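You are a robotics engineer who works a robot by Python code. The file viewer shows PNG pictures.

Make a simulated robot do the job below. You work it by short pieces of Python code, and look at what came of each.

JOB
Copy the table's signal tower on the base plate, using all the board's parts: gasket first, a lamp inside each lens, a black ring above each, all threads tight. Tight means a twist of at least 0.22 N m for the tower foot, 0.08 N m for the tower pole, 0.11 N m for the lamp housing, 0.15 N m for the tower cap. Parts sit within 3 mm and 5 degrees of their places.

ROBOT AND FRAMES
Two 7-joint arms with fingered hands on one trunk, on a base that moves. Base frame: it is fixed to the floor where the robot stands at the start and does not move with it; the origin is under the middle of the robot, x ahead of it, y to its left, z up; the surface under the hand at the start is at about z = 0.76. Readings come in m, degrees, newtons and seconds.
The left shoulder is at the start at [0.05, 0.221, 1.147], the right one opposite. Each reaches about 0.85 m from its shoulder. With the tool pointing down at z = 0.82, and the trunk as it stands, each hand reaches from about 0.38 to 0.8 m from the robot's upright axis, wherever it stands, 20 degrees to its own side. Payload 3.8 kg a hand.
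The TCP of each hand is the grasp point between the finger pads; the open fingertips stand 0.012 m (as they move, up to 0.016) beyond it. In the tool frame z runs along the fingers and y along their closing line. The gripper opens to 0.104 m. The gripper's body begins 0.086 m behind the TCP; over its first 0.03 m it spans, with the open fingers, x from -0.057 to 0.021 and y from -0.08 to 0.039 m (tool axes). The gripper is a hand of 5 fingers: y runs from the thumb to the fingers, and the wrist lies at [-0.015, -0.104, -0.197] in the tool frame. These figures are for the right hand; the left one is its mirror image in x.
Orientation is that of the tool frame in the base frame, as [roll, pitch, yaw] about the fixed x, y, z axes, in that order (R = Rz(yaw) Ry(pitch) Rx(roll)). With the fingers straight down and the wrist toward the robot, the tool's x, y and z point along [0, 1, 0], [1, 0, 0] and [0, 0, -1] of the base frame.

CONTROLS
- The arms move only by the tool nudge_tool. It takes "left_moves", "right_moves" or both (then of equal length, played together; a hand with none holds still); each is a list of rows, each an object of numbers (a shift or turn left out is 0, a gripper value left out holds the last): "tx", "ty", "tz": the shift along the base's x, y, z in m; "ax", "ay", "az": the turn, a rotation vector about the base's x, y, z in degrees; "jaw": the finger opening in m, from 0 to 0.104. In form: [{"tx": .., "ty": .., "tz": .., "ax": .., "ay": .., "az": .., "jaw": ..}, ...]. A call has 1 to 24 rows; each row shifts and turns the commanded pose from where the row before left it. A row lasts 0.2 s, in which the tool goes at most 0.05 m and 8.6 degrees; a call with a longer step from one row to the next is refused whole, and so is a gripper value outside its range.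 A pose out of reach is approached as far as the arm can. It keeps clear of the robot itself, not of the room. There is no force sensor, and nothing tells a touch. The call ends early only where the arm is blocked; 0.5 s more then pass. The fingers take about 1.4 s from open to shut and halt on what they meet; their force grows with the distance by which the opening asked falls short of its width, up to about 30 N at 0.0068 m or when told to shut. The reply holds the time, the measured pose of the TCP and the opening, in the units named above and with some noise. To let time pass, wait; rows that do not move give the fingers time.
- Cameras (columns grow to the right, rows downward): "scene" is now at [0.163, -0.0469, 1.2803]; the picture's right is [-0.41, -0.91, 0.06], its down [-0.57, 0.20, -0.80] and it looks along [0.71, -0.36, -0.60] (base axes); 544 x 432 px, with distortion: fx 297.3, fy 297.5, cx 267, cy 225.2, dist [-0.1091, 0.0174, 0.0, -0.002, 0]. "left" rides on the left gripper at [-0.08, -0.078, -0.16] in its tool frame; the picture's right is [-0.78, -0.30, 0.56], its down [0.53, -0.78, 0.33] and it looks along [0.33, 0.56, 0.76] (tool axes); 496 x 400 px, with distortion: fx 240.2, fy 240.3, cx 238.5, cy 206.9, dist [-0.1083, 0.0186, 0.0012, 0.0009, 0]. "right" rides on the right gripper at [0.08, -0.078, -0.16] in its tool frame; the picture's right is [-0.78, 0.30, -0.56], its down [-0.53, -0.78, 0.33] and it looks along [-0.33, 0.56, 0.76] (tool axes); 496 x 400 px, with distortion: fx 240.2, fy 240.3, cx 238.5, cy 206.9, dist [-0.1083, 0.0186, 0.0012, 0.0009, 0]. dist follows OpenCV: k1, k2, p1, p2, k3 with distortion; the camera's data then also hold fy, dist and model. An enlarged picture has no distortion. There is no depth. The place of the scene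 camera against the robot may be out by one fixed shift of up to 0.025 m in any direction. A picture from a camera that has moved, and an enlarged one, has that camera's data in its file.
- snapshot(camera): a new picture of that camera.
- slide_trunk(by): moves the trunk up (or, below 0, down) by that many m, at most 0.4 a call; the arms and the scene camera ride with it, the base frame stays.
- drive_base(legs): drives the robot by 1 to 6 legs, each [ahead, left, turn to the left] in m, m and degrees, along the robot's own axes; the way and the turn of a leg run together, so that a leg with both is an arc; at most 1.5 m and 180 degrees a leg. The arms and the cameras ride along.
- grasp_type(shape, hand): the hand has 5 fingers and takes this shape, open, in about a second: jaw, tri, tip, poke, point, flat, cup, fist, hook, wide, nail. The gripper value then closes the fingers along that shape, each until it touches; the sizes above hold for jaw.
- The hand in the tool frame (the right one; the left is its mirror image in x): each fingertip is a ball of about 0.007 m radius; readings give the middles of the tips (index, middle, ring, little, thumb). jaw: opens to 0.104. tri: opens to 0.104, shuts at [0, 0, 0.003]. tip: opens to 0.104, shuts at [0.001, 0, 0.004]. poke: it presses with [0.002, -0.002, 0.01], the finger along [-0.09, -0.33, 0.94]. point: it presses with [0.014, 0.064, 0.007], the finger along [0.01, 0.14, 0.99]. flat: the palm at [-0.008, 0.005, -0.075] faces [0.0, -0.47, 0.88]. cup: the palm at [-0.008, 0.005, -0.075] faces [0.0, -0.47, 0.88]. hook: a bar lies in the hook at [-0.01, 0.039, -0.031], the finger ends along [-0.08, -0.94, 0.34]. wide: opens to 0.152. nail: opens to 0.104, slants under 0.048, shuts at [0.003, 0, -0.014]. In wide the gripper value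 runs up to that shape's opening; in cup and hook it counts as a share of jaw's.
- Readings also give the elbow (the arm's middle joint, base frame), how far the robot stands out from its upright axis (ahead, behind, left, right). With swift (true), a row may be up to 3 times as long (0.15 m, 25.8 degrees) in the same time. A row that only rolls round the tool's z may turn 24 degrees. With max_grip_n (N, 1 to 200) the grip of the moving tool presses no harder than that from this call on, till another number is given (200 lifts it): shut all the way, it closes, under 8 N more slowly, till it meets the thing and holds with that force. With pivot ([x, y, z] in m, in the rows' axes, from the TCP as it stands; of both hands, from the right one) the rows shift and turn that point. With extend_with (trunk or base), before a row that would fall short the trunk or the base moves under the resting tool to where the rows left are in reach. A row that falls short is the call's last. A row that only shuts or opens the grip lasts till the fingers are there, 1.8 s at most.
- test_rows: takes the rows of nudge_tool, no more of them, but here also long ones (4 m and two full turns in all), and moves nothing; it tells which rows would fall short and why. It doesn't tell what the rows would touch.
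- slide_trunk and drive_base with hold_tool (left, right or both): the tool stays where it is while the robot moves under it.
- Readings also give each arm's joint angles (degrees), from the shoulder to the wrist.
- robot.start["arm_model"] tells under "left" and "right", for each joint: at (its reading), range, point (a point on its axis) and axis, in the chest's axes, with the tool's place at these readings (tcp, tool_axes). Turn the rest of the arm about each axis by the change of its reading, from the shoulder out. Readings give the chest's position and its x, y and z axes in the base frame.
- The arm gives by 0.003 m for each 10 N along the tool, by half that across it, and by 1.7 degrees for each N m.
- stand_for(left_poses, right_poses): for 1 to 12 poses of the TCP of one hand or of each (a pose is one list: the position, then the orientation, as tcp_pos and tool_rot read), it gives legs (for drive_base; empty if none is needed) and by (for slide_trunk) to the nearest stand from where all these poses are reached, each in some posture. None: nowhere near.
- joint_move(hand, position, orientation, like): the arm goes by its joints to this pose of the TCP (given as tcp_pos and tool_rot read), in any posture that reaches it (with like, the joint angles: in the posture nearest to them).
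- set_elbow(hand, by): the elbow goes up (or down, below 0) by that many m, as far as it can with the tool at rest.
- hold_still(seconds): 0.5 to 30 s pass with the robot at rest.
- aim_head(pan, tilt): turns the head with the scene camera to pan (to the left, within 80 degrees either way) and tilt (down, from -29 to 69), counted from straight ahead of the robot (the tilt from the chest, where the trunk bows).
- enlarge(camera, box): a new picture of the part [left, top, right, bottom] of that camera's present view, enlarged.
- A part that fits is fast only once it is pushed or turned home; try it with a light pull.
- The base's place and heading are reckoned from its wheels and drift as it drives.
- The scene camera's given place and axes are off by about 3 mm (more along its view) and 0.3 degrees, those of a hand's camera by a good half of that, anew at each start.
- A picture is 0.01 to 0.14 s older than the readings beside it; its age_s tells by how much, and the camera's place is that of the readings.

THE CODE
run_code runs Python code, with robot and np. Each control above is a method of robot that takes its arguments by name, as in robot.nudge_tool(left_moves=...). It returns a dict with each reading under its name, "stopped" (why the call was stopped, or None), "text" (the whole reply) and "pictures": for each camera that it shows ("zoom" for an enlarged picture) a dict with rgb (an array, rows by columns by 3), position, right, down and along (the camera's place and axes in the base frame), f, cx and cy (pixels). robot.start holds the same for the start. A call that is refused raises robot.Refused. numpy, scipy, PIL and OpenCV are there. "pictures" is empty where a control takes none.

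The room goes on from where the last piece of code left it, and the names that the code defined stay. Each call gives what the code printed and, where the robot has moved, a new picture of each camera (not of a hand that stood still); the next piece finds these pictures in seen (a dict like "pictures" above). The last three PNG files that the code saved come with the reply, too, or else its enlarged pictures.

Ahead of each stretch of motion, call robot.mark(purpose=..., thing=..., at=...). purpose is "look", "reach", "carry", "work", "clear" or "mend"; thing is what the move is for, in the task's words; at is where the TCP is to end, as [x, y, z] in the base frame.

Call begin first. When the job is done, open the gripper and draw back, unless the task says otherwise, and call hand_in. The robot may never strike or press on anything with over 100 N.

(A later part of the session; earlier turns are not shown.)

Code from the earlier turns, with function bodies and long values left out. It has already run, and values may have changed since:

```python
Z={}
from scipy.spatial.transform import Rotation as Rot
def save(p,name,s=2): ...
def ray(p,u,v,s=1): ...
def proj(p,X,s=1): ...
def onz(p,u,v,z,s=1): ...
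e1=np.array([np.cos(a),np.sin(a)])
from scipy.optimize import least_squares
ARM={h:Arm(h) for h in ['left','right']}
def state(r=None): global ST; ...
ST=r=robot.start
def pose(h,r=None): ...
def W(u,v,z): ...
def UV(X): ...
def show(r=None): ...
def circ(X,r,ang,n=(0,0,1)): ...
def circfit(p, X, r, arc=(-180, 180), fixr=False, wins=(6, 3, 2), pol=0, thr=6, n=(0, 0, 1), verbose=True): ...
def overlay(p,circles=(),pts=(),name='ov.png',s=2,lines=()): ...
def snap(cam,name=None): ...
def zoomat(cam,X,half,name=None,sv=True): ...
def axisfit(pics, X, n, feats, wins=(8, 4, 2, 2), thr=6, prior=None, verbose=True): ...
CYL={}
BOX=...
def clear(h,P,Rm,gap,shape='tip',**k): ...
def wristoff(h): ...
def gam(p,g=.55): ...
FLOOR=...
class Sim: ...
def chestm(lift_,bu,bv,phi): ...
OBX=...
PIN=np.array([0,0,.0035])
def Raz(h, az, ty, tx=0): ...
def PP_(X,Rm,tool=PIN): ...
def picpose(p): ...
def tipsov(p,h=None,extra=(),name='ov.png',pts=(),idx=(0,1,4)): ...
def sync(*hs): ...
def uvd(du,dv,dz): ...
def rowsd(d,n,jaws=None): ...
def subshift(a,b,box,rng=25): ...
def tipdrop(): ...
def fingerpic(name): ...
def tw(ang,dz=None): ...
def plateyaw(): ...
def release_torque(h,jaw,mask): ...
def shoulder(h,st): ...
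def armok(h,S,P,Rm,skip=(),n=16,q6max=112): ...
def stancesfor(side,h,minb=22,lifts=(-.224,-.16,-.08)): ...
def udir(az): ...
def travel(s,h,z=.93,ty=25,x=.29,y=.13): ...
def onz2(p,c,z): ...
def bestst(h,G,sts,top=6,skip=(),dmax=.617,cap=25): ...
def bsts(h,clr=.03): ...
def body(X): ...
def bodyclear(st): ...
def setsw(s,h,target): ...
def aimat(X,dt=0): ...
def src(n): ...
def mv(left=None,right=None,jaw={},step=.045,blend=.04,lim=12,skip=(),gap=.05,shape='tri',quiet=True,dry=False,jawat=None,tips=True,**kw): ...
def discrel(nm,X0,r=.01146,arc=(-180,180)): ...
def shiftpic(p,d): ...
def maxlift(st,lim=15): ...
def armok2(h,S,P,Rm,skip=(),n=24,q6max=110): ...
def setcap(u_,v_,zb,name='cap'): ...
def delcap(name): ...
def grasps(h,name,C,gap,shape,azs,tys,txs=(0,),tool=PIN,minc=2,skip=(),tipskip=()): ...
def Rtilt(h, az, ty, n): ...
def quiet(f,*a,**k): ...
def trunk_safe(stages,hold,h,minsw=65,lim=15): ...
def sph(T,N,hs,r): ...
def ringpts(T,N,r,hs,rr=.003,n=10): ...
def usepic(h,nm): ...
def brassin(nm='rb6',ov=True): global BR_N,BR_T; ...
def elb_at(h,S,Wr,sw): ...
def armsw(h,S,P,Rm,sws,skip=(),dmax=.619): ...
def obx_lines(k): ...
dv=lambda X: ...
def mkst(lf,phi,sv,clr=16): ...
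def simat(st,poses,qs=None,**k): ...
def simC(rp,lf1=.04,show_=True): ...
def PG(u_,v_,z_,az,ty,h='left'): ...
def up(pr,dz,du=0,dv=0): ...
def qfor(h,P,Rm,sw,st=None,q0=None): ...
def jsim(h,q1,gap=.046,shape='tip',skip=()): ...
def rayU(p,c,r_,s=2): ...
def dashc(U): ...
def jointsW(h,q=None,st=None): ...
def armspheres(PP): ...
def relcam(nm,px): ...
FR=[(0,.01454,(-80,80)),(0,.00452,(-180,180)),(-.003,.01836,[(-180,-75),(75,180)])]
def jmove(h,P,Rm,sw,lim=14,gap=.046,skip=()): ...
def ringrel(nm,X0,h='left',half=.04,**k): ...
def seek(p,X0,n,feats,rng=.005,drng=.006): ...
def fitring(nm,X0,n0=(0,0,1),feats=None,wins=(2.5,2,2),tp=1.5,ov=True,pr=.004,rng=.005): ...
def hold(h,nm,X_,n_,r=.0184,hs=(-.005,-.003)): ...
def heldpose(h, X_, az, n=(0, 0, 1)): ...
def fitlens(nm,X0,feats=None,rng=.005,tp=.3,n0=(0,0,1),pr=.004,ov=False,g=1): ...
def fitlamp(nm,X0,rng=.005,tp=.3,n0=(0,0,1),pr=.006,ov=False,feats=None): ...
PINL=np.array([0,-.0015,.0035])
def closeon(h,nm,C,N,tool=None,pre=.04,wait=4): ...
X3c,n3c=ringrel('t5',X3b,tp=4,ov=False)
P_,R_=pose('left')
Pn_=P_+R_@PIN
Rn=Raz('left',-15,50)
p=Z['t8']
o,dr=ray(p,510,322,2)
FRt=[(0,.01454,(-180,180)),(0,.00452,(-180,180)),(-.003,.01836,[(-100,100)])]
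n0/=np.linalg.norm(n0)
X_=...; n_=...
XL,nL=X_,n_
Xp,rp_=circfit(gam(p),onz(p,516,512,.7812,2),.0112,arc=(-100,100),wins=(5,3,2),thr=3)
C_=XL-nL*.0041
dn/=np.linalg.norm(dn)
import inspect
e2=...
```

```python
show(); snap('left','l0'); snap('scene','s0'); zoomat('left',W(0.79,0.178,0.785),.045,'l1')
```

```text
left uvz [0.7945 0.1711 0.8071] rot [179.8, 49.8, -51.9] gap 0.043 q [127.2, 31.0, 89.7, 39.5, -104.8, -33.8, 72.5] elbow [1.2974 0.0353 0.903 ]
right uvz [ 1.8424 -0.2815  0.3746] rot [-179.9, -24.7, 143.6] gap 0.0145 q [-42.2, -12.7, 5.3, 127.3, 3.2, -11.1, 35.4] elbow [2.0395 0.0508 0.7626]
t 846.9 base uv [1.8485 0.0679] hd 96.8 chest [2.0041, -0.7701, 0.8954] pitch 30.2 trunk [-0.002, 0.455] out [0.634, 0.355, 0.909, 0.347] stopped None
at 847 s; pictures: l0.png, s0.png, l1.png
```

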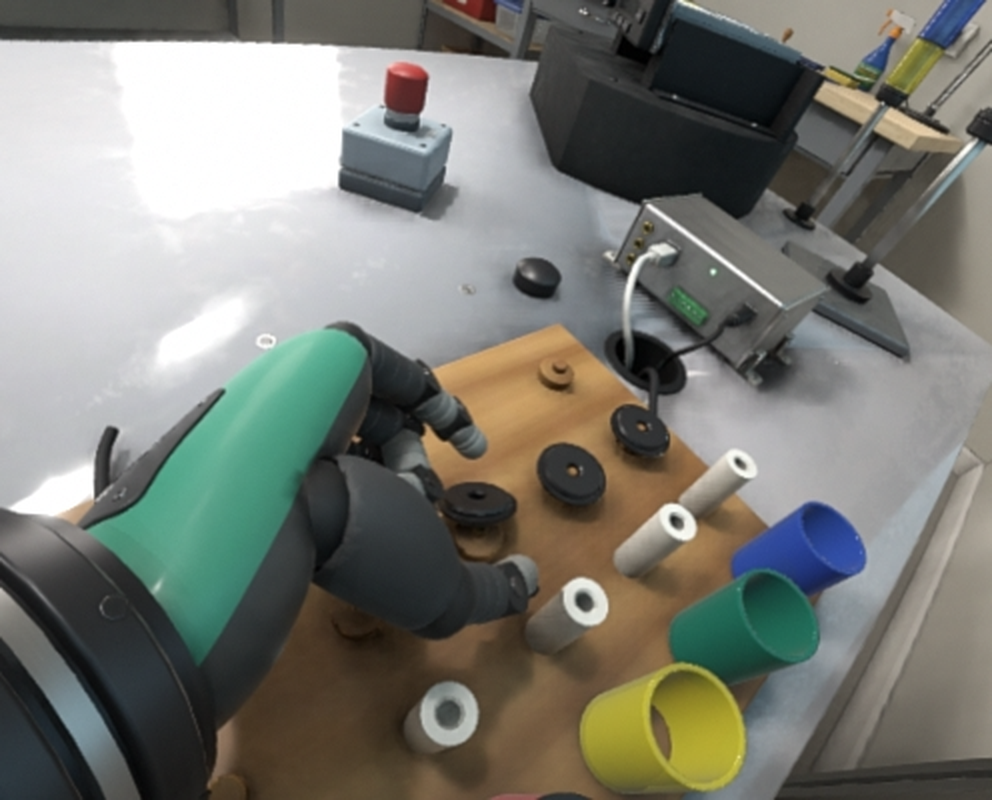

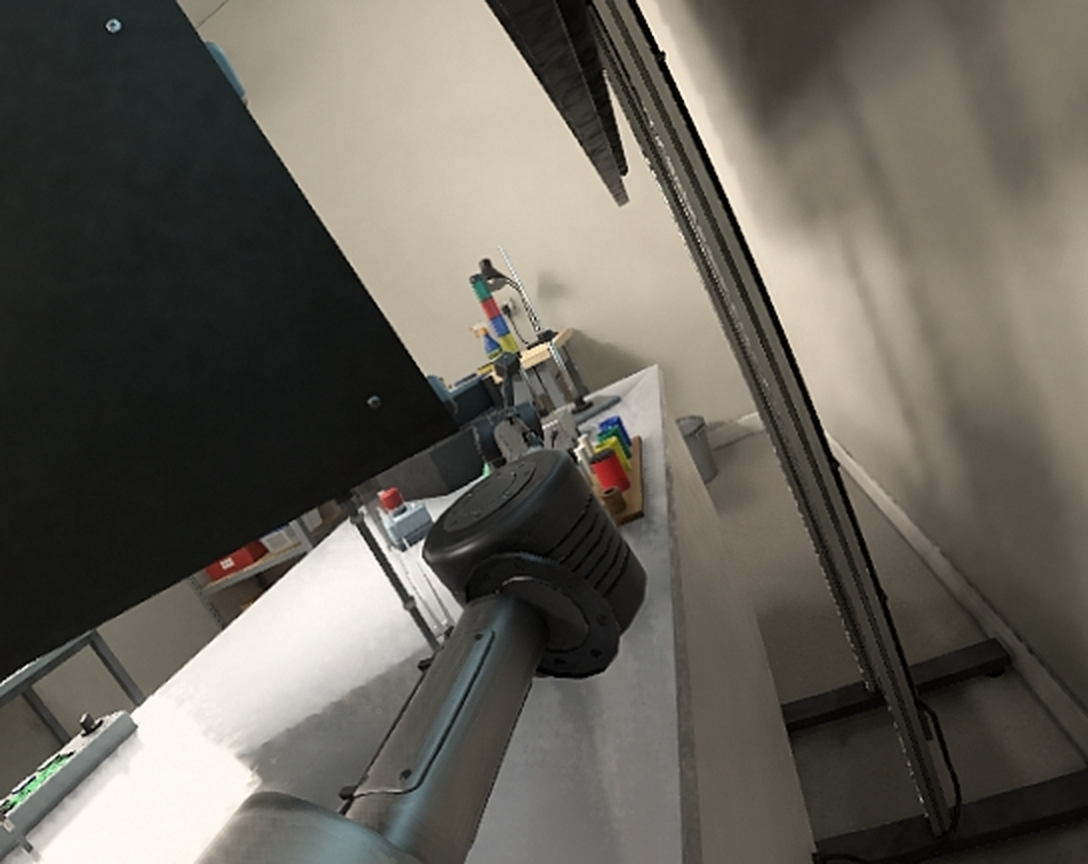

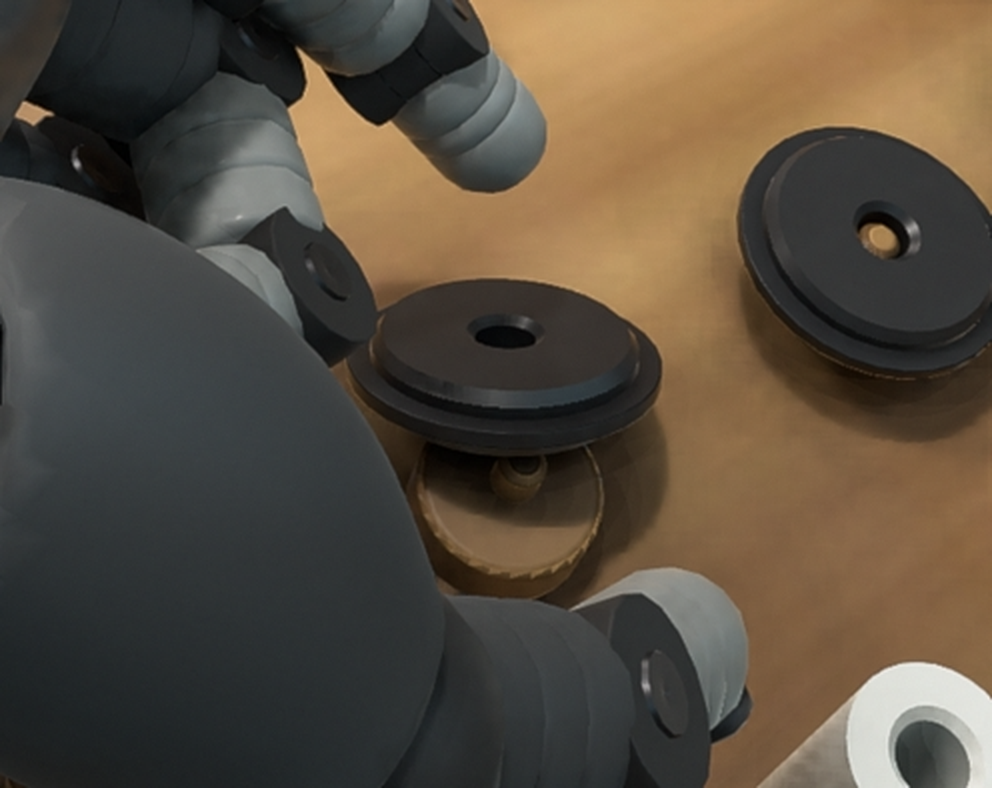

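```python
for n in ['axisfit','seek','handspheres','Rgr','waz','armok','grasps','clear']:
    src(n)
print(FR,PIN,PINL)
p=Z['l1']; print(p['rgb'].shape,UV(p['position']))
```

```text
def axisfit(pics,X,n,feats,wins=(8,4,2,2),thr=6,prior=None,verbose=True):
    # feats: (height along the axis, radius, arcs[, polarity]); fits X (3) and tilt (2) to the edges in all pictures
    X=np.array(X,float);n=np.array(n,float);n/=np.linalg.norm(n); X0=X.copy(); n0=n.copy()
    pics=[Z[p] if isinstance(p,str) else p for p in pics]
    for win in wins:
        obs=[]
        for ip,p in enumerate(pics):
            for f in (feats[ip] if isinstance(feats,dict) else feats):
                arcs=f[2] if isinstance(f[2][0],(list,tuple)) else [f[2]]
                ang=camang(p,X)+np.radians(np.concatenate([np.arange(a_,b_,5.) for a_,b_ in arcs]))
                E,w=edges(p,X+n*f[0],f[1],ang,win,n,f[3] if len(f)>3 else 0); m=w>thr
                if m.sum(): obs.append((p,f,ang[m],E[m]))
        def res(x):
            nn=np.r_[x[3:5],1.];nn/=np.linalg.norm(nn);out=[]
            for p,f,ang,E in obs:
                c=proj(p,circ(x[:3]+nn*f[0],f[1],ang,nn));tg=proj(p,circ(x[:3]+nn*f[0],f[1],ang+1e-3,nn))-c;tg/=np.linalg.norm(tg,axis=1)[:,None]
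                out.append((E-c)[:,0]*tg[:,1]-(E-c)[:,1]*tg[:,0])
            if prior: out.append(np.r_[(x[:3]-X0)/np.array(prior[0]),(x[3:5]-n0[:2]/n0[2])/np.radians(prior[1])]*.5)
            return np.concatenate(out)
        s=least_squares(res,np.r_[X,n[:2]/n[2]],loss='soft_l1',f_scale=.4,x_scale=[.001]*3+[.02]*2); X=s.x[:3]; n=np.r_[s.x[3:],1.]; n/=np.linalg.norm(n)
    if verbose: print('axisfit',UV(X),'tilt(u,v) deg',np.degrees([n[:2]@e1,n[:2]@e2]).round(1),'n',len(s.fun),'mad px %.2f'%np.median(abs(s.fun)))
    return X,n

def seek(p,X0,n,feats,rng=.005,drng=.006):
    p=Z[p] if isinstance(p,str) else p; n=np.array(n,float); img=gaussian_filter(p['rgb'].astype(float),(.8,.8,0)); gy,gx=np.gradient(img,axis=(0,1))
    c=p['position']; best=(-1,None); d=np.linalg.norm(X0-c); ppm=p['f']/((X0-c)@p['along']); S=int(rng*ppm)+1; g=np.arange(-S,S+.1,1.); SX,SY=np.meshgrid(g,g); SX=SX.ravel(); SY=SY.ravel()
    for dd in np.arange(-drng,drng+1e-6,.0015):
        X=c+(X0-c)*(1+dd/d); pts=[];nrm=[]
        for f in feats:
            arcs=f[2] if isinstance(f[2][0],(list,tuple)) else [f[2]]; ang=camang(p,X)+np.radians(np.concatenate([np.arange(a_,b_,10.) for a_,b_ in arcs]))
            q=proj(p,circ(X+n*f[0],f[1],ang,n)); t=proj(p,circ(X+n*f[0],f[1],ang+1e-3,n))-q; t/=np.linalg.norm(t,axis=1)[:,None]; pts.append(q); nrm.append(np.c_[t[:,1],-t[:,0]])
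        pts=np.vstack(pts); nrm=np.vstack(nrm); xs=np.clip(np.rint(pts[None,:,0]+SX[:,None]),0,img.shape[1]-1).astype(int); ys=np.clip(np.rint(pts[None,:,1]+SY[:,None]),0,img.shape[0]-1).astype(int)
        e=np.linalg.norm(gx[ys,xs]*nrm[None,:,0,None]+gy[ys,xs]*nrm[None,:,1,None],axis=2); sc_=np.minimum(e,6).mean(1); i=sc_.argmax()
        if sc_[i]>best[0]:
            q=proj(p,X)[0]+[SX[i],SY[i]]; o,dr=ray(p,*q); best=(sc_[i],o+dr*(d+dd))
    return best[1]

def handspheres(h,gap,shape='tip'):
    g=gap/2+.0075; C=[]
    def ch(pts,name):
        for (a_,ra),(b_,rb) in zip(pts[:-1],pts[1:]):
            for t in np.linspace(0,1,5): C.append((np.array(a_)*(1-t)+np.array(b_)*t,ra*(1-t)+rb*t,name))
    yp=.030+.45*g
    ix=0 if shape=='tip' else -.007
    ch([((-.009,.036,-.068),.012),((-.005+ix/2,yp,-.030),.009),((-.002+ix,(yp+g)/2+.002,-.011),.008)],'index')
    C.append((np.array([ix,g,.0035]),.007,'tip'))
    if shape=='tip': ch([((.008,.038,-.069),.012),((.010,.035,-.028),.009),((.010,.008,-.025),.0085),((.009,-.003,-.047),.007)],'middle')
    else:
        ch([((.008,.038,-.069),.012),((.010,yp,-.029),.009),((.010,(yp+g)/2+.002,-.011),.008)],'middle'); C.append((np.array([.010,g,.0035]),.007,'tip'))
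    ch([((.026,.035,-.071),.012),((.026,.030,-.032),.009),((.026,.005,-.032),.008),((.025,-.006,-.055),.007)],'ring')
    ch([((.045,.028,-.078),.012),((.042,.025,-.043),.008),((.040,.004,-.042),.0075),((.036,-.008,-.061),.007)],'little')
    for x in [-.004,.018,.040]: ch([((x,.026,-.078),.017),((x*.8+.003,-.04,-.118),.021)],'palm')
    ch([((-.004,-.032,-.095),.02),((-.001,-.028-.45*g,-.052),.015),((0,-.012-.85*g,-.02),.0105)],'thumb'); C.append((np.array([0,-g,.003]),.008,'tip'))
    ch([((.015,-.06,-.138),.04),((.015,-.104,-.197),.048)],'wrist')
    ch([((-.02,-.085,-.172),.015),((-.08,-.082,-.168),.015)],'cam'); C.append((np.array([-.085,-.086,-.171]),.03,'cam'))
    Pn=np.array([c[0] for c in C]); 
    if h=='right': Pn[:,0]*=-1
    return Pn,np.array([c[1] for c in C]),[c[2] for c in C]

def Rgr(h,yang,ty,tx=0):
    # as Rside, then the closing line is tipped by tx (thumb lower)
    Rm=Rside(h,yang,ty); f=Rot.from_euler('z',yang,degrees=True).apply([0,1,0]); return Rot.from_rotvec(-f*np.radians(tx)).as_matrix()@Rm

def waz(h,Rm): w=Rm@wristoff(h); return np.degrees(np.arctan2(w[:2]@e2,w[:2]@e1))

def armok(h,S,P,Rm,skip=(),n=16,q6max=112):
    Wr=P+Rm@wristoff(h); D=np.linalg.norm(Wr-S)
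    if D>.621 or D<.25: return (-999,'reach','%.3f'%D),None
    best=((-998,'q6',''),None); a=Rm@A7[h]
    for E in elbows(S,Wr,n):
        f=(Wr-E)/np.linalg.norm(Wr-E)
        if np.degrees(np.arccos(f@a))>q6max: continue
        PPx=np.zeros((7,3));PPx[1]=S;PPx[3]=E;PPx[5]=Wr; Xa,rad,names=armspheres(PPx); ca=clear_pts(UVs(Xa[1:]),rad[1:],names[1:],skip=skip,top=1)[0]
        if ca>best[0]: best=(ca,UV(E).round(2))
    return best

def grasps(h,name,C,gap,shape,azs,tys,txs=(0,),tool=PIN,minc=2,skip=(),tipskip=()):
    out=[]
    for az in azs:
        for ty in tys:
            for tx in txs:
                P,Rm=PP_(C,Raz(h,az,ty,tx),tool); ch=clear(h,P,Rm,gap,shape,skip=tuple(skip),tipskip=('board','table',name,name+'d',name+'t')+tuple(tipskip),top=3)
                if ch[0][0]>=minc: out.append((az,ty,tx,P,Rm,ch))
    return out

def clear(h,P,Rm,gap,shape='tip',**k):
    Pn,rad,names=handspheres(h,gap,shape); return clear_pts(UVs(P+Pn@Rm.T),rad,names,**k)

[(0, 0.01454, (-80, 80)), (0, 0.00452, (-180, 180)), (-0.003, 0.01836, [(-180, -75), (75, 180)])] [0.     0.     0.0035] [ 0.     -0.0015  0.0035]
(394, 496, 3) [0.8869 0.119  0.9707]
at 847 s; pictures: none, as the robot has not moved
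```

```python
p=Z['l1']
# hand-picked points (2x scale)
P2=lambda L:(np.array(L,float)+.5)/2-.5
rimtop=P2([(350,362),(660,362),(652,340),(655,385),(630,410),(580,430),(510,437),(440,428),(385,405)])
rimbot=P2([(505,454),(580,446),(420,440),(640,417)])
topf=P2([(505,280),(440,287),(570,287),(505,391),(570,385),(440,383),(385,335),(633,340)])
hole=P2([(468,330),(543,331),(505,314),(505,347)])
def resid(x):
    X=x[:3]; n=np.r_[x[3:5],1.]; n/=np.linalg.norm(n); out=[]
    a=np.linspace(0,2*np.pi,720)
    for pts,h_,r_ in [(rimtop,-.003,.01836),(rimbot,-.0052,.01836),(topf,0,.01454),(hole,0,.00452)]:
        c=proj(p,circ(X+n*h_,r_,a,n)); out+=list(np.linalg.norm(pts[:,None]-c[None],axis=2).min(1))
    return np.array(out)
n0=np.r_[(e1*np.cos(np.radians(130))+e2*np.sin(np.radians(130)))*np.tan(np.radians(33)),1]
s=least_squares(resid,np.r_[W(.787,.182,.789),n0[:2]],x_scale=[.001]*3+[.02]*2,diff_step=None,loss='soft_l1')
X=s.x[:3]; n=np.r_[s.x[3:],1.]; n/=np.linalg.norm(n); print(UV(X),np.degrees(np.arccos(n[2])),np.degrees(np.arctan2(n[:2]@e2,n[:2]@e1)),abs(s.fun).round(1))
pg=gam('l1')
FT=[(0,.01454,(-180,180)),(0,.00452,(-180,180)),(-.003,.01836,[(-110,-70),(70,110)]),(-.0052,.01836,(-60,60))]
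X2,n2=axisfit([pg],X,n,FT,wins=(2,1.5,1.5),thr=2.5); print(np.degrees(np.arccos(n2[2])),np.degrees(np.arctan2(n2[:2]@e2,n2[:2]@e1)))
Xp,rp=circfit(pg,W(.792,.168,.7812),.0115,arc=(-110,110),wins=(8,4,2),thr=3)
X_r2,n_r2=fitring('l1',W(.7315,.1665,.7895),ov=False)
overlay(pg,circles=[(X2,.01454,n2),(X2,.00452,n2),(X2-n2*.003,.01836,n2),(X2-n2*.0052,.01836,n2),(Xp,rp),(X_r2,.01454,n_r2),(X_r2-n_r2*.003,.01836,n_r2)])
low=circ(X2-n2*.0052,.01836,np.linspace(0,6.28,100),n2)[:,2].min(); low2=circ(X2-n2*.0082,.0150,np.linspace(0,6.28,100),n2)[:,2].min(); print(low,low2)
```

```text
[0.7837 0.1838 0.7834] 34.037246087316554 108.25221555309679 [0.2 0.6 0.2 0.1 0.5 0.8 0.6 0.4 0.2 0.3 0.2 0.5 0.5 0.8 0.6 0.5 1.4 1.  0.2 1.1 1.5 0.2 0.6 0.4 1.8]
axisfit [0.785  0.1832 0.7859] tilt(u,v) deg [-12.   30.4] n 144 mad px 0.14
34.81171172287429 111.60352565038183
circle [0.7938 0.1684 0.7812] dia 21.52 n 48 mad 0.06
axisfit [0.7333 0.1703 0.788 ] tilt(u,v) deg [-0.1  0.1] n 127 mad px 0.12
0.7711801585699348 0.7706349783211792
at 847 s; pictures: ov.png
```

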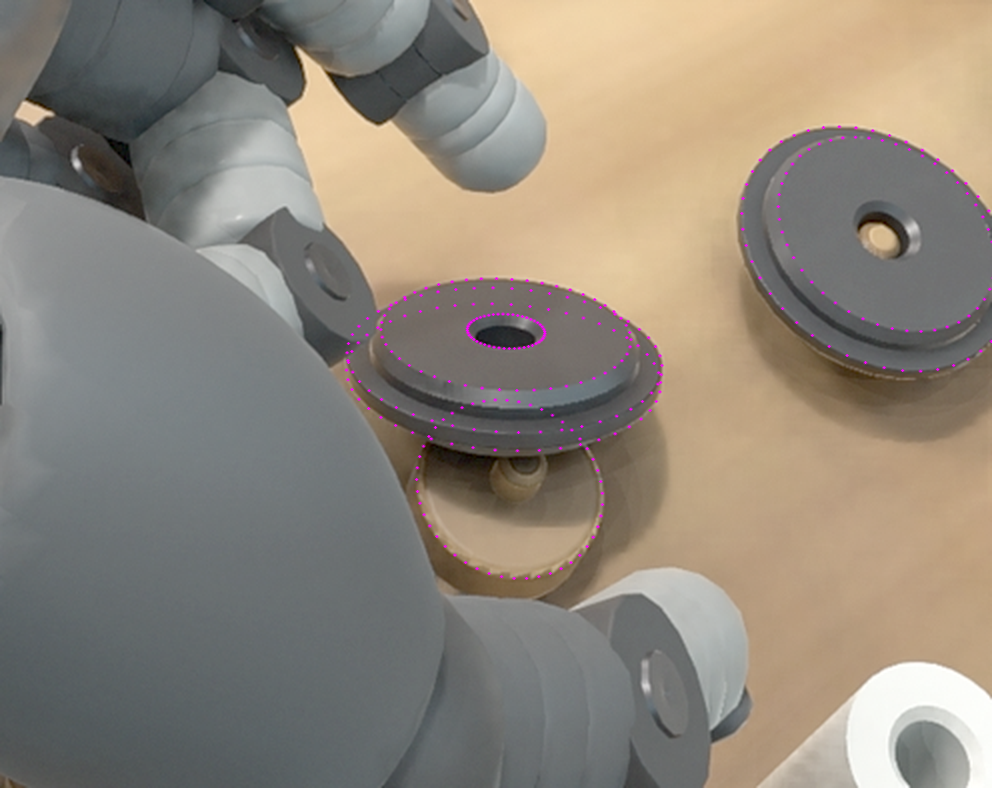

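```python
S=shoulder('left') if False else None
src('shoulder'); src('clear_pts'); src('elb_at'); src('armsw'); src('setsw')
Pc,Rc=chestm(*Sim().st); S=(Pc+ARM['left'].fk(np.array(ST['left_joint angles']),True)[2]@Rc.T)[1]; print(UV(S))
def chk1(C,az,ty,gap=.046,skip=(),tipskip=(),h='left',tx=0):
    P,Rm=PP_(C,Raz(h,az,ty,tx),PINL); Wr=P+Rm@wristoff(h); D=np.linalg.norm(Wr-S)
    ch=clear(h,P,Rm,gap,'tip',skip=skip,tipskip=tipskip,top=2); a=armok(h,S,P,Rm,skip=skip,n=36)
    return round(D,3),ch,a
for nm,C,tk in [('yellow',W(.7895,.067,.8215),('yellow',)),('stack',W(.8487,.068,.8295),('red','st1'))]:
    for az in (-25,-15,-5,5):
        for ty in (15,25,35,45,50,55):
            D,ch,a=chk1(C,az,ty,skip=('st2','ring3'),tipskip=tk)
            if D<.63: print(nm,az,ty,D,ch,a)
```

```text
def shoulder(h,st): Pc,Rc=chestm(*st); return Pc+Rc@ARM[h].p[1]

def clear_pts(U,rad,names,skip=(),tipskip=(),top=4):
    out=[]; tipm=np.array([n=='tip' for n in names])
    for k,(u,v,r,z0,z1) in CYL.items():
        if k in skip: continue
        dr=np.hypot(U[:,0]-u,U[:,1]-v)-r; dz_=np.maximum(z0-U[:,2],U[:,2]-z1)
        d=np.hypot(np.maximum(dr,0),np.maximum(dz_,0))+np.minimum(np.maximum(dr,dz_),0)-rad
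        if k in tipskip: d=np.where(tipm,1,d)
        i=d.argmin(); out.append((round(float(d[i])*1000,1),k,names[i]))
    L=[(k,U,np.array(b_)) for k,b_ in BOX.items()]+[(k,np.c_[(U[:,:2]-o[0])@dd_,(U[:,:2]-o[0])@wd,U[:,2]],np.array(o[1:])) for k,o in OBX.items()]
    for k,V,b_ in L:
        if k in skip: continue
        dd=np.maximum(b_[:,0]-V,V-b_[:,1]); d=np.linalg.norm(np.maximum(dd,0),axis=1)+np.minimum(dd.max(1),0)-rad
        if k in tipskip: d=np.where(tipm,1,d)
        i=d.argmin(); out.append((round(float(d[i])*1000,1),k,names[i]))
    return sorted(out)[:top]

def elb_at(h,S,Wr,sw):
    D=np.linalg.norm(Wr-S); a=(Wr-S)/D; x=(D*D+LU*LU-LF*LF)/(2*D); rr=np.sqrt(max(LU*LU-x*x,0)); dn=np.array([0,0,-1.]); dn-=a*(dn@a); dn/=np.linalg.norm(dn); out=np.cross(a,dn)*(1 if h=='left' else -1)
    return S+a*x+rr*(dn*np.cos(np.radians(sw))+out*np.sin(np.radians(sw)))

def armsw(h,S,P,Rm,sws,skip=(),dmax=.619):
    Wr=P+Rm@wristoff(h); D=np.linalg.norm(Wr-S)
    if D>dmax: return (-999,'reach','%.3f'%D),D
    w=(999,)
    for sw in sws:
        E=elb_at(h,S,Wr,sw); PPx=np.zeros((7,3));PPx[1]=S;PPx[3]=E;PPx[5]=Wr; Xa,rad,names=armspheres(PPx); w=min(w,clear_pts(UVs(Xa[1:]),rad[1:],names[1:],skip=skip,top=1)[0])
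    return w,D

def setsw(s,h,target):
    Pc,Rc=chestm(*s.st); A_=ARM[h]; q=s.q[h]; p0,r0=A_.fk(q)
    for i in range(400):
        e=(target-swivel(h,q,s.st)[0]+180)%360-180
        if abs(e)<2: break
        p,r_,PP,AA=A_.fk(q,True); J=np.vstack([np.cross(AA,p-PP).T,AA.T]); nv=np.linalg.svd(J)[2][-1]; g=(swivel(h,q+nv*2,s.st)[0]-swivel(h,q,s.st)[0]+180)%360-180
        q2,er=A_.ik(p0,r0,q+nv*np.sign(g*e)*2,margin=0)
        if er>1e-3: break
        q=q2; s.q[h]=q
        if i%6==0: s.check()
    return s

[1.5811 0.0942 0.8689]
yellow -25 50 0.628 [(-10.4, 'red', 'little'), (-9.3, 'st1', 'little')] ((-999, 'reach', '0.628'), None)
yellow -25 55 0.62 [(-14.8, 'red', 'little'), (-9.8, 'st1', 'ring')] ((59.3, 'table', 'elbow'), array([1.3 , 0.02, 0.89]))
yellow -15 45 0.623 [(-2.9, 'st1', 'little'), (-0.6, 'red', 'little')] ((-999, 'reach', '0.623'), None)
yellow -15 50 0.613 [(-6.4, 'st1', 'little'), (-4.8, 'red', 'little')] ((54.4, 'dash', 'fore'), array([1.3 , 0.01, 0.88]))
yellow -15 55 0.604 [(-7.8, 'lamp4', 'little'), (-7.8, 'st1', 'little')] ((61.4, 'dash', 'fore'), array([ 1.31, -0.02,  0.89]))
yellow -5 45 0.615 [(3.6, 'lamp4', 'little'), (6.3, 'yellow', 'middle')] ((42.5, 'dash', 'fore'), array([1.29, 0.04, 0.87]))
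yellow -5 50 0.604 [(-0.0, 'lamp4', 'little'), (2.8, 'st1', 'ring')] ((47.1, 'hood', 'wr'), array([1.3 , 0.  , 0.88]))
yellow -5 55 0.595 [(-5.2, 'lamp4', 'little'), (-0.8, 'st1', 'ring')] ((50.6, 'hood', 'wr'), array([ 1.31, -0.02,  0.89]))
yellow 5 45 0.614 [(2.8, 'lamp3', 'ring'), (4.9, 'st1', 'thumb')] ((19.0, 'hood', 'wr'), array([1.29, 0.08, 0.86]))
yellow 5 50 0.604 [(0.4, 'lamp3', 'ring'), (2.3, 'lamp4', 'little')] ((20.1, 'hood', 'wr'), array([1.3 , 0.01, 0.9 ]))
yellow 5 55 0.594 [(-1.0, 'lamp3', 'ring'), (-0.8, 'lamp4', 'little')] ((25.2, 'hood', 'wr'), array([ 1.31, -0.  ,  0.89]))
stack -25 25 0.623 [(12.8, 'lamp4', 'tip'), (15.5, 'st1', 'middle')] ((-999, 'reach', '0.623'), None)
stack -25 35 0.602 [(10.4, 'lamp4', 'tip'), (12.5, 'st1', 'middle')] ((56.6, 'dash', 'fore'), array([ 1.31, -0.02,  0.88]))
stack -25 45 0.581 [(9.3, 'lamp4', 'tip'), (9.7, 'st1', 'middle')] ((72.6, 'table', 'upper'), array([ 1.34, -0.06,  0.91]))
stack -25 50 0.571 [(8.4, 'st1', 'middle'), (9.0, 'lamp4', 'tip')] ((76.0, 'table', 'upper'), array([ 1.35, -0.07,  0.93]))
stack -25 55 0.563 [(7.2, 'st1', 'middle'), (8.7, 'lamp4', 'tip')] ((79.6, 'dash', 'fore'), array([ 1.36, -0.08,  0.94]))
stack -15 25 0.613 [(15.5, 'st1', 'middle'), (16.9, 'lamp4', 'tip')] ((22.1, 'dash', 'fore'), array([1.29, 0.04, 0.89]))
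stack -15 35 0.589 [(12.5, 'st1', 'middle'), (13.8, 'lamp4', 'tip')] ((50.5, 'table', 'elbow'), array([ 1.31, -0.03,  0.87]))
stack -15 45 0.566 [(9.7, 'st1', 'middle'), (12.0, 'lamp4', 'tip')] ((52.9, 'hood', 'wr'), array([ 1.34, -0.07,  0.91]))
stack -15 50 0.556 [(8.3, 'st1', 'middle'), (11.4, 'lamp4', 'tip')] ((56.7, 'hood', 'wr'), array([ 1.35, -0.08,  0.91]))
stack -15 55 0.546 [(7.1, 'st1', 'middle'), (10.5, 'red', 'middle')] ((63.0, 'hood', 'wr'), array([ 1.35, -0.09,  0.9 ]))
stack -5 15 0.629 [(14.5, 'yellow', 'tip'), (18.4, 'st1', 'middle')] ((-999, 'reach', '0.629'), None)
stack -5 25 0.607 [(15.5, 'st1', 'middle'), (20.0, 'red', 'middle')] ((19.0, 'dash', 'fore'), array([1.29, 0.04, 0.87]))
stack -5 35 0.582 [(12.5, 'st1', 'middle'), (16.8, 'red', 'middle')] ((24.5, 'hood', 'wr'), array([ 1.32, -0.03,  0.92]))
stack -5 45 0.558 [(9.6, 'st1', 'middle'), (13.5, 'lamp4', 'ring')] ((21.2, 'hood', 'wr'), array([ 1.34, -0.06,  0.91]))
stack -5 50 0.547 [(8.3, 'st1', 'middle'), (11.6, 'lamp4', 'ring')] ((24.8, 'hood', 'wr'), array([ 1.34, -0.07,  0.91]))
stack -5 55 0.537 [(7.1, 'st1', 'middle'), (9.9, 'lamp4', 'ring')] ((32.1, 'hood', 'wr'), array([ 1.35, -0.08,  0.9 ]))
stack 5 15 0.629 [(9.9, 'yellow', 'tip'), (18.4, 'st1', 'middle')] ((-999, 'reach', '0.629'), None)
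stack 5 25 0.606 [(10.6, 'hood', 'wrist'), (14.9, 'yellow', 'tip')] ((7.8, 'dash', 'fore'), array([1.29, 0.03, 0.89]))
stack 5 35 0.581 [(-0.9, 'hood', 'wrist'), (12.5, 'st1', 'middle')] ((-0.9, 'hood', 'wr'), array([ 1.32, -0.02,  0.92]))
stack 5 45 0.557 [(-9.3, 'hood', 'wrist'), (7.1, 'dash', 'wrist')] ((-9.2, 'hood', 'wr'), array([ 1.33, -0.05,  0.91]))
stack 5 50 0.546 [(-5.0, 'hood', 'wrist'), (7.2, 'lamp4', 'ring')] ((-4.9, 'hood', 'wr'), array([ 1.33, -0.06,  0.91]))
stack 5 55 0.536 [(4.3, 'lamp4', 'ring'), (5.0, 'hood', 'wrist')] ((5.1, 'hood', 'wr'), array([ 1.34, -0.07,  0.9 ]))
at 847 s; pictures: none, as the robot has not moved
```

```python
tipsov('l1',extra=[(X2,.00452,n2)])
print(ST['left_fingertips'])
# scale the fit along the ray so that the low edge lies on the board as seen in the same picture (ring2 top = 0.7894)
p=Z['l1']; c=p['position']; zb=0.7732+(X_r2[2]-0.7894)
def lowest(X,n): return min(circ(X-n*.0052,.01836,np.linspace(0,6.28,100),n)[:,2].min(),circ(X-n*.0082,.01454,np.linspace(0,6.28,100),n)[:,2].min())
print(zb,lowest(X2,n2),UV(Xp),rp)
for zz in (.7805,.7812,.7795):
    print(UV(circfit(pg,W(.7938,.1684,zz),.0108,arc=(-110,110),wins=(4,2),thr=3)[0]))
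```

```text
[[-0.0001, 0.03, 0.0038], [0.0091, -0.0038, -0.0471], [0.0251, -0.0067, -0.0546], [0.0357, -0.0085, -0.0615], [0.0006, -0.0312, 0.0034]]
0.7718172307417207 0.7708975503395683 [0.7938 0.1684 0.7812] 0.010759591471515393
circle [0.7935 0.1686 0.7805] dia 21.60 n 48 mad 0.06
[0.7935 0.1686 0.7805]
circle [0.7938 0.1684 0.7812] dia 21.53 n 48 mad 0.05
[0.7938 0.1684 0.7812]
circle [0.7929 0.1689 0.7795] dia 21.78 n 47 mad 0.06
[0.7929 0.1689 0.7795]
at 847 s; pictures: ov.png
```

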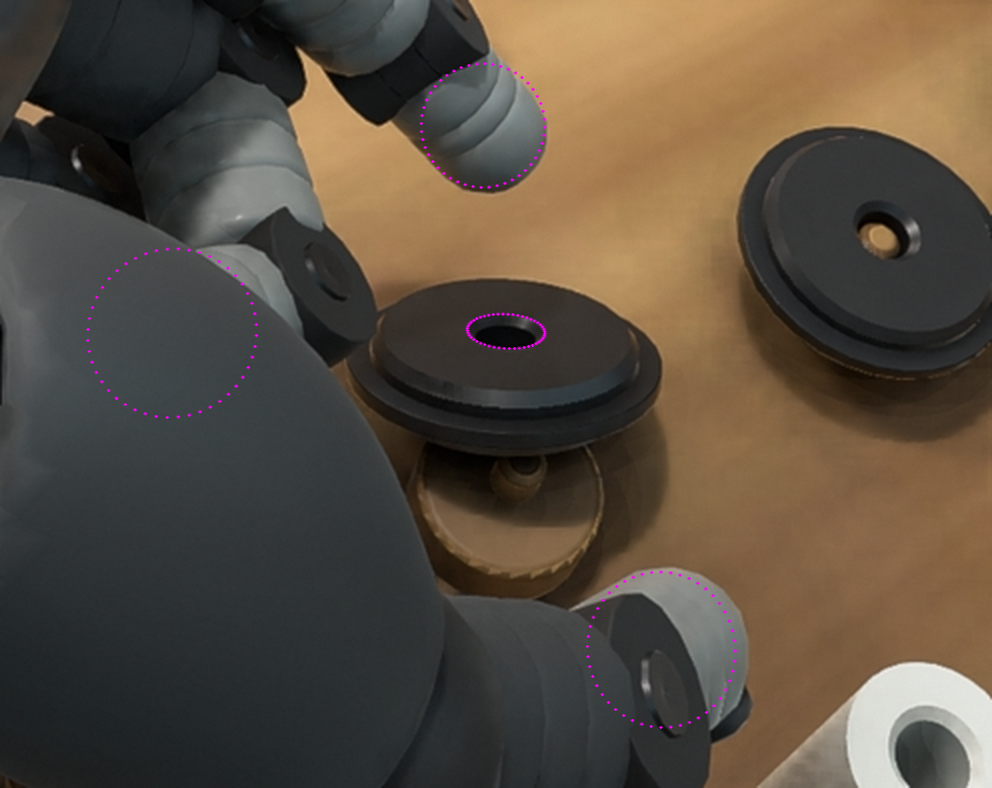

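```python
c=p['position']; k=(zb-c[2])/(lowest(X2,n2)-c[2]); X3=c+(X2-c)*k; n3=n2.copy(); print(UV(X3))
XP=circfit(pg,W(.7938,.1684,zb+.008),.0108,arc=(-110,110),wins=(4,2),thr=3)[0]
B0=X3+n3*.0053; dB=UV(B0)-UV(XP); print('ball',UV(B0),'radius',np.hypot(*dB[:2]),'az',np.degrees(np.arctan2(dB[1],dB[0])),'hole radius',np.hypot(*(UV(X3)-UV(XP))[:2]))
def rotp(X,a): return XP+Rot.from_euler('z',-a,degrees=True).apply(X-XP)
def rotn(n,a): return Rot.from_euler('z',-a,degrees=True).apply(n)
print(UV(rotp(B0,-80)),np.degrees(np.arctan2(rotn(n3,-80)[:2]@e2,rotn(n3,-80)[:2]@e1)))
G=.016; TI=np.array([0,G/2+.0075,.0038])
for a in (0,-40,-83):
  for az in (-20,-15,-10,-5):
    for ty in (45,50,54):
        P,Rm=PP_(rotp(B0,a),Raz('left',az,ty),TI); D=np.linalg.norm(P+Rm@wristoff('left')-S)
        if D<.621: print(a,az,ty,round(D,3),clear('left',P,Rm,G,'tip',skip=('ring3','st2'),top=3),armsw('left',S,P,Rm,(-70,-95,-110),skip=('ring3',))[0])
print('pinch')
for az in (-20,-15,-10,-5):
    a=az+38-111.6; C=rotp(X3-n3*.0063,a)
    for ty in (45,50,55,58):
        P,Rm=PP_(C,Raz('left',az,ty),PINL); D=np.linalg.norm(P+Rm@wristoff('left')-S)
        if D<.621: print(az,ty,UV(C),round(D,3),clear('left',P,Rm,.046,'tip',skip=('ring3','st2'),top=3),armsw('left',S,P,Rm,(-70,-95,-110),skip=('ring3',))[0])
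```

```text
[0.7855 0.1829 0.7868]
circle [0.7931 0.1688 0.7798] dia 21.68 n 48 mad 0.06
ball [0.7844 0.1857 0.7911] radius 0.01902550234803607 az 117.2958148453168 hole radius 0.016017562312211728
[0.8083 0.1803 0.7911] 31.603525650381833
0 -20 45 0.621 [(1.0, 'rpeg3', 'tip'), (1.7, 'ped3', 'tip'), (10.5, 'board', 'tip')] (-999, 'reach', '0.621')
0 -20 50 0.612 [(1.1, 'rpeg3', 'tip'), (1.6, 'ped3', 'tip'), (5.9, 'ped4', 'little')] (31.4, 'hood', 'wr')
0 -20 54 0.605 [(1.2, 'rpeg3', 'tip'), (1.6, 'ped3', 'tip'), (2.5, 'ped4', 'little')] (30.9, 'table', 'elbow')
0 -15 45 0.615 [(0.9, 'rpeg3', 'tip'), (1.7, 'ped3', 'tip'), (10.5, 'board', 'tip')] (11.0, 'hood', 'wr')
0 -15 50 0.606 [(0.9, 'rpeg3', 'tip'), (1.6, 'ped3', 'tip'), (7.8, 'board', 'little')] (22.5, 'hood', 'wr')
0 -15 54 0.599 [(0.9, 'rpeg3', 'tip'), (1.6, 'ped3', 'tip'), (3.5, 'board', 'little')] (27.1, 'table', 'elbow')
0 -10 45 0.612 [(1.1, 'rpeg3', 'tip'), (1.7, 'ped3', 'tip'), (4.4, 'hood', 'wrist')] (4.3, 'hood', 'wr')
0 -10 50 0.602 [(1.0, 'rpeg3', 'tip'), (1.6, 'ped3', 'tip'), (6.8, 'bpeg', 'little')] (17.2, 'hood', 'wr')
0 -10 54 0.595 [(0.9, 'rpeg3', 'tip'), (1.6, 'ped3', 'tip'), (3.5, 'board', 'little')] (24.8, 'table', 'elbow')
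0 -5 45 0.61 [(1.7, 'ped3', 'tip'), (1.7, 'rpeg3', 'tip'), (2.5, 'hood', 'wrist')] (2.3, 'hood', 'wr')
0 -5 50 0.6 [(1.5, 'rpeg3', 'tip'), (1.6, 'ped3', 'tip'), (4.2, 'bpeg', 'little')] (16.2, 'hood', 'wr')
0 -5 54 0.593 [(1.0, 'bpeg', 'little'), (1.3, 'rpeg3', 'tip'), (1.6, 'ped3', 'tip')] (23.9, 'table', 'elbow')
-40 -20 45 0.608 [(3.1, 'ped3', 'tip'), (6.7, 'rpeg3', 'tip'), (10.5, 'board', 'tip')] (16.5, 'hood', 'wr')
-40 -20 50 0.599 [(2.8, 'ped3', 'tip'), (6.0, 'rpeg3', 'tip'), (7.8, 'board', 'little')] (27.3, 'hood', 'wr')
-40 -20 54 0.592 [(2.5, 'ped3', 'tip'), (3.5, 'board', 'little'), (4.8, 'ped4', 'little')] (23.2, 'table', 'elbow')
-40 -15 45 0.603 [(4.1, 'ped3', 'tip'), (7.5, 'hood', 'wrist'), (8.4, 'rpeg3', 'tip')] (7.5, 'hood', 'wr')
-40 -15 50 0.593 [(3.7, 'ped3', 'tip'), (7.8, 'board', 'little'), (7.8, 'rpeg3', 'tip')] (19.8, 'hood', 'wr')
-40 -15 54 0.586 [(3.4, 'ped3', 'tip'), (3.5, 'board', 'little'), (7.4, 'rpeg3', 'tip')] (20.3, 'table', 'elbow')
-40 -10 45 0.599 [(2.9, 'hood', 'wrist'), (5.3, 'ped3', 'tip'), (10.2, 'rpeg3', 'tip')] (2.8, 'hood', 'wr')
-40 -10 50 0.589 [(4.8, 'ped3', 'tip'), (7.8, 'board', 'little'), (8.3, 'bpeg', 'ring')] (16.3, 'hood', 'wr')
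-40 -10 54 0.582 [(3.5, 'board', 'little'), (4.5, 'ped3', 'tip'), (5.9, 'bpeg', 'ring')] (18.5, 'table', 'elbow')
-40 -5 45 0.598 [(2.5, 'hood', 'wrist'), (6.6, 'ped3', 'tip'), (10.5, 'board', 'tip')] (2.3, 'hood', 'wr')
-40 -5 50 0.588 [(6.1, 'ped3', 'tip'), (7.4, 'bpeg', 'ring'), (7.8, 'board', 'little')] (16.2, 'hood', 'wr')
-40 -5 54 0.581 [(3.5, 'board', 'little'), (4.5, 'bpeg', 'ring'), (5.8, 'ped3', 'tip')] (17.7, 'table', 'elbow')
-83 -20 45 0.596 [(4.5, 'lamp4', 'thumb'), (7.0, 'ped3', 'tip'), (7.8, 'rpeg4', 'ring')] (17.6, 'hood', 'wr')
-83 -20 50 0.587 [(2.8, 'lamp4', 'thumb'), (4.3, 'ped4', 'ring'), (4.4, 'rpeg4', 'ring')] (26.2, 'table', 'elbow')
-83 -20 54 0.581 [(1.2, 'ped4', 'ring'), (1.9, 'lamp4', 'thumb'), (2.0, 'rpeg4', 'ring')] (18.2, 'table', 'elbow')
-83 -15 45 0.591 [(7.0, 'ped3', 'tip'), (8.0, 'lamp4', 'thumb'), (8.3, 'hood', 'wrist')] (8.3, 'hood', 'wr')
-83 -15 50 0.581 [(5.4, 'ped4', 'ring'), (7.0, 'ped3', 'tip'), (7.3, 'lamp4', 'thumb')] (20.4, 'hood', 'wr')
-83 -15 54 0.574 [(2.2, 'ped4', 'ring'), (3.5, 'board', 'little'), (5.6, 'rpeg4', 'ring')] (15.6, 'table', 'elbow')
-83 -10 45 0.587 [(3.2, 'hood', 'wrist'), (7.0, 'ped3', 'tip'), (10.5, 'board', 'tip')] (3.1, 'hood', 'wr')
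-83 -10 50 0.577 [(7.0, 'ped3', 'tip'), (7.3, 'ped4', 'ring'), (7.8, 'board', 'little')] (16.5, 'hood', 'wr')
-83 -10 54 0.57 [(3.5, 'board', 'little'), (4.4, 'ped4', 'ring'), (7.0, 'ped3', 'tip')] (13.6, 'table', 'elbow')
-83 -5 45 0.585 [(2.5, 'hood', 'wrist'), (7.0, 'ped3', 'tip'), (10.5, 'board', 'tip')] (2.3, 'hood', 'wr')
-83 -5 50 0.576 [(7.0, 'ped3', 'tip'), (7.8, 'board', 'little'), (9.9, 'ped4', 'ring')] (16.2, 'hood', 'wr')
-83 -5 54 0.569 [(3.5, 'board', 'little'), (7.0, 'ped3', 'tip'), (7.2, 'ped4', 'ring')] (12.7, 'table', 'elbow')
pinch
-20 45 [0.8042 0.1744 0.7816] 0.605 [(0.8, 'board', 'tip'), (5.4, 'lamp4', 'thumb'), (6.4, 'bpeg', 'ring')] (22.1, 'hood', 'wr')
-20 50 [0.8042 0.1744 0.7816] 0.595 [(-1.9, 'board', 'little'), (4.4, 'lamp4', 'thumb'), (4.9, 'ped4', 'ring')] (25.9, 'table', 'elbow')
-20 55 [0.8042 0.1744 0.7816] 0.587 [(-7.3, 'board', 'little'), (1.4, 'cpeg', 'little'), (2.3, 'ped4', 'ring')] (14.7, 'table', 'elbow')
-20 58 [0.8042 0.1744 0.7816] 0.583 [(-10.6, 'board', 'little'), (-3.2, 'cpeg', 'little'), (1.0, 'ped4', 'ring')] (8.4, 'table', 'elbow')
-15 45 [0.8037 0.1753 0.7816] 0.602 [(0.8, 'board', 'tip'), (2.8, 'bpeg', 'ring'), (9.4, 'ped3', 'tip')] (15.2, 'hood', 'wr')
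-15 50 [0.8037 0.1753 0.7816] 0.592 [(-1.9, 'board', 'little'), (1.0, 'bpeg', 'ring'), (9.0, 'ped3', 'tip')] (24.0, 'table', 'elbow')
-15 55 [0.8037 0.1753 0.7816] 0.583 [(-7.3, 'board', 'little'), (0.4, 'bpeg', 'ring'), (2.8, 'cpeg', 'palm')] (12.9, 'table', 'elbow')
-15 58 [0.8037 0.1753 0.7816] 0.579 [(-10.6, 'board', 'little'), (-1.7, 'cpeg', 'palm'), (0.7, 'bpeg', 'ring')] (6.6, 'table', 'elbow')
-10 45 [0.8031 0.1762 0.7816] 0.6 [(0.8, 'board', 'tip'), (1.3, 'bpeg', 'ring'), (9.7, 'ped3', 'tip')] (12.2, 'hood', 'wr')
-10 50 [0.8031 0.1762 0.7816] 0.59 [(-2.2, 'bpeg', 'ring'), (-1.9, 'board', 'little'), (9.0, 'ped4', 'thumb')] (23.2, 'table', 'elbow')
-10 55 [0.8031 0.1762 0.7816] 0.582 [(-7.3, 'board', 'little'), (-4.8, 'bpeg', 'ring'), (5.7, 'cpeg', 'palm')] (12.1, 'table', 'elbow')
-10 58 [0.8031 0.1762 0.7816] 0.577 [(-10.6, 'board', 'little'), (-5.0, 'bpeg', 'ring'), (0.5, 'cpeg', 'palm')] (5.8, 'table', 'elbow')
-5 45 [0.8024 0.1771 0.7816] 0.601 [(0.8, 'board', 'tip'), (1.3, 'bpeg', 'ring'), (8.2, 'ped4', 'thumb')] (12.1, 'hood', 'wr')
-5 50 [0.8024 0.1771 0.7816] 0.591 [(-2.5, 'bpeg', 'ring'), (-1.9, 'board', 'little'), (6.9, 'ped4', 'thumb')] (23.4, 'table', 'elbow')
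-5 55 [0.8024 0.1771 0.7816] 0.582 [(-7.3, 'board', 'little'), (-6.3, 'bpeg', 'ring'), (5.4, 'ped4', 'thumb')] (12.3, 'table', 'elbow')
-5 58 [0.8024 0.1771 0.7816] 0.577 [(-10.6, 'board', 'little'), (-8.6, 'bpeg', 'ring'), (1.7, 'cpeg', 'palm')] (6.0, 'table', 'elbow')
at 847 s; pictures: none, as the robot has not moved
```

```python
G=.020; TI=np.array([0,G/2+.0075,.0038]); usepic('left','l1')
Rd=Raz('left',-15,50); Pd=B0+n3*.002+np.array([0,0,.003])-Rd@TI
robot.mark(purpose='mend',thing='black ring that slid off its peg',at=(B0-Rd@TI).tolist())
r=mv(left=[(Pd+np.array([0,0,.009]),Rd),(Pd,Rd)],jaw={'left':G},step=.008,blend=.004,gap=G,shape='tip',skip=('ring3','st2'),lim=3,tips=False,jawat={('left',0):G})
robot.hold_still(seconds=.5) if False else None
print(ST['left_finger_gap'],ST['left_fingertips'])
zoomat('left',X3,.04,'l2',sv=False); pg=gam('l2'); Xs=seek(pg,X3,n3,FT,.004,.003); X4,n4=axisfit([pg],Xs,n3,FT,wins=(2,1.5,1.5),thr=2.5,prior=([.002]*3,1))
tipsov('l2',extra=[(X4,.00452,n4),(X4,.01454,n4)],idx=(0,4))
P_,R_=picpose('l2'); T=P_+np.array(ST['left_fingertips'])@R_.T; print('index - seat',(UV(T[0])-UV(X4+n4*.0053))*1000)
```

```text
rows 2 clear [(12.4, 'ped4', 'l', 'little'), (12.5, 'board', 'l', 'little'), (13.0, 'hood', 'l', 'wr')] err 0.0001 
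   left [0.792  0.1698 0.7988] q [128.1, 31.3, 92.0, 38.9, -108.3, -32.9, 74.6] swivel (-97.5, 0.075) [(25.0, 'hood', 'wr'), (37.9, 'table', 'shoulder')]
0.0233 [[-0.0006, 0.017, 0.0041], [0.0091, -0.0038, -0.0471], [0.0251, -0.0067, -0.0546], [0.0375, -0.0086, -0.0617], [-0.0001, -0.019, 0.0026]]
axisfit [0.7846 0.1833 0.7852] tilt(u,v) deg [-12.1  30.3] n 136 mad px 0.21
index - seat [ 0.4751 -0.7541  7.2959]
at 848 s; pictures: scene, left, ov.png
```

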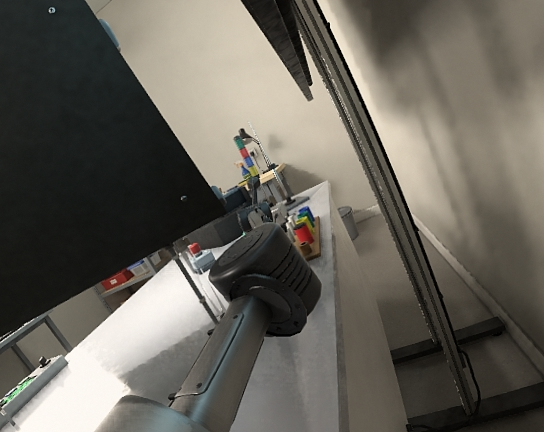

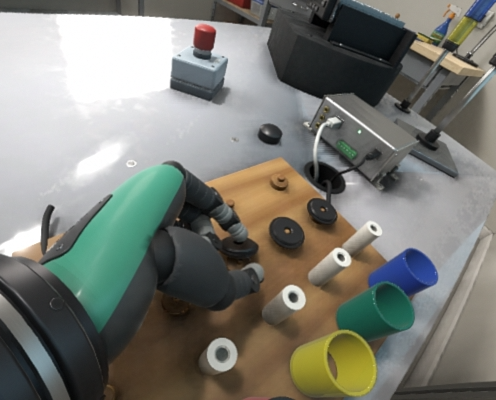

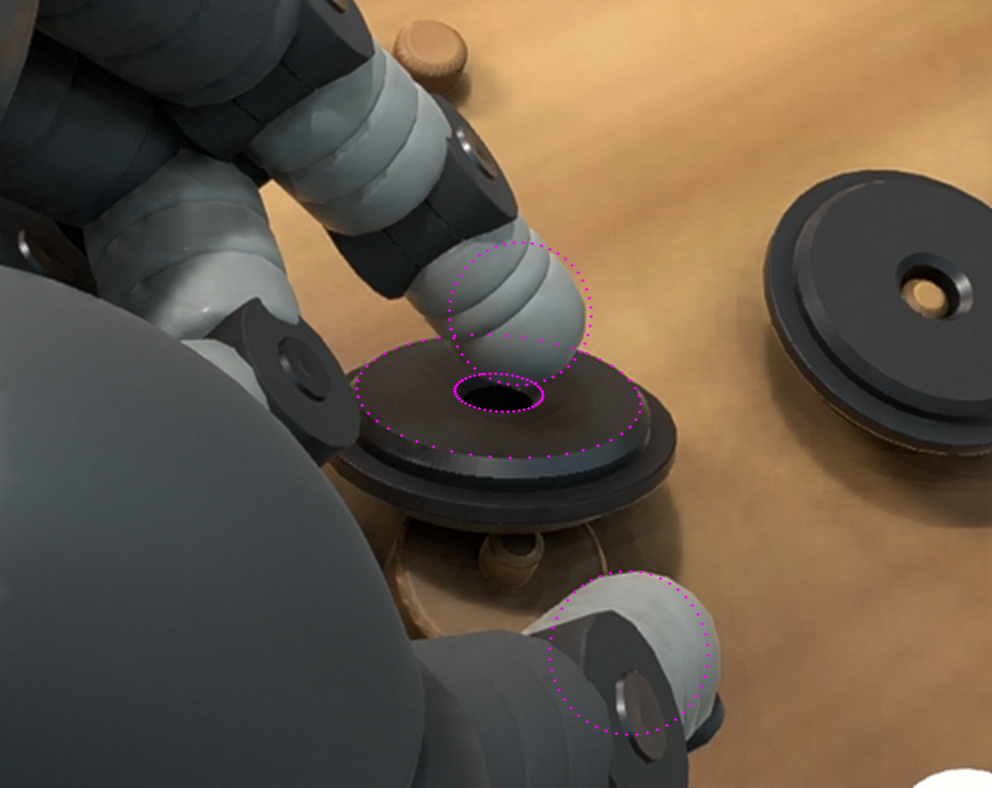

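```python
d=uvd(-.0002,.0004,-.0072)
r=robot.nudge_tool(left_moves=rowsd(d,3)); state(r); print(r['stopped'],ST['left_fingertips'][0])
def ringchk(nm,X0,n0,feats,pr=.0015,tp=3):
    zoomat('left',X0,.04,nm,sv=False); pg=gam(nm); Xs=seek(pg,X0,n0,feats,.004,.0015); X_,n_=axisfit([pg],Xs,n0,feats,wins=(3,2,1.5,1.5),thr=2.5,prior=([pr]*3,tp))
    tipsov(pg,extra=[(X_,.00452,n_),(X_,.01454,n_),(X_-n_*.003,.01836,n_)],idx=(0,4))
    P_,R_=picpose(nm); T=P_+np.array(ST['left_fingertips'])@R_.T; print('tilt %.1f az %.1f'%(np.degrees(np.arccos(n_[2])),np.degrees(np.arctan2(n_[:2]@e2,n_[:2]@e1))),'index - seat',((UV(T[0])-UV(X_+n_*.0053))*1000).round(1),'tcp',UV(P_)); return X_,n_
FT2=[(0,.01454,(-110,110)),(-.003,.01836,[(-110,-70),(70,110)]),(-.0052,.01836,(-60,60))]
X4,n4=ringchk('l3',X4,n4,FT2)
```

```text
None [-0.0002, 0.0164, 0.0045]
axisfit [0.7858 0.1822 0.7864] tilt(u,v) deg [-12.9  30. ] n 67 mad px 0.18
tilt 34.8 az 113.2 index - seat [-0.5  0.1 -0.8] tcp [0.7925 0.1705 0.7927]
at 849 s; pictures: scene, left, ov.png
```

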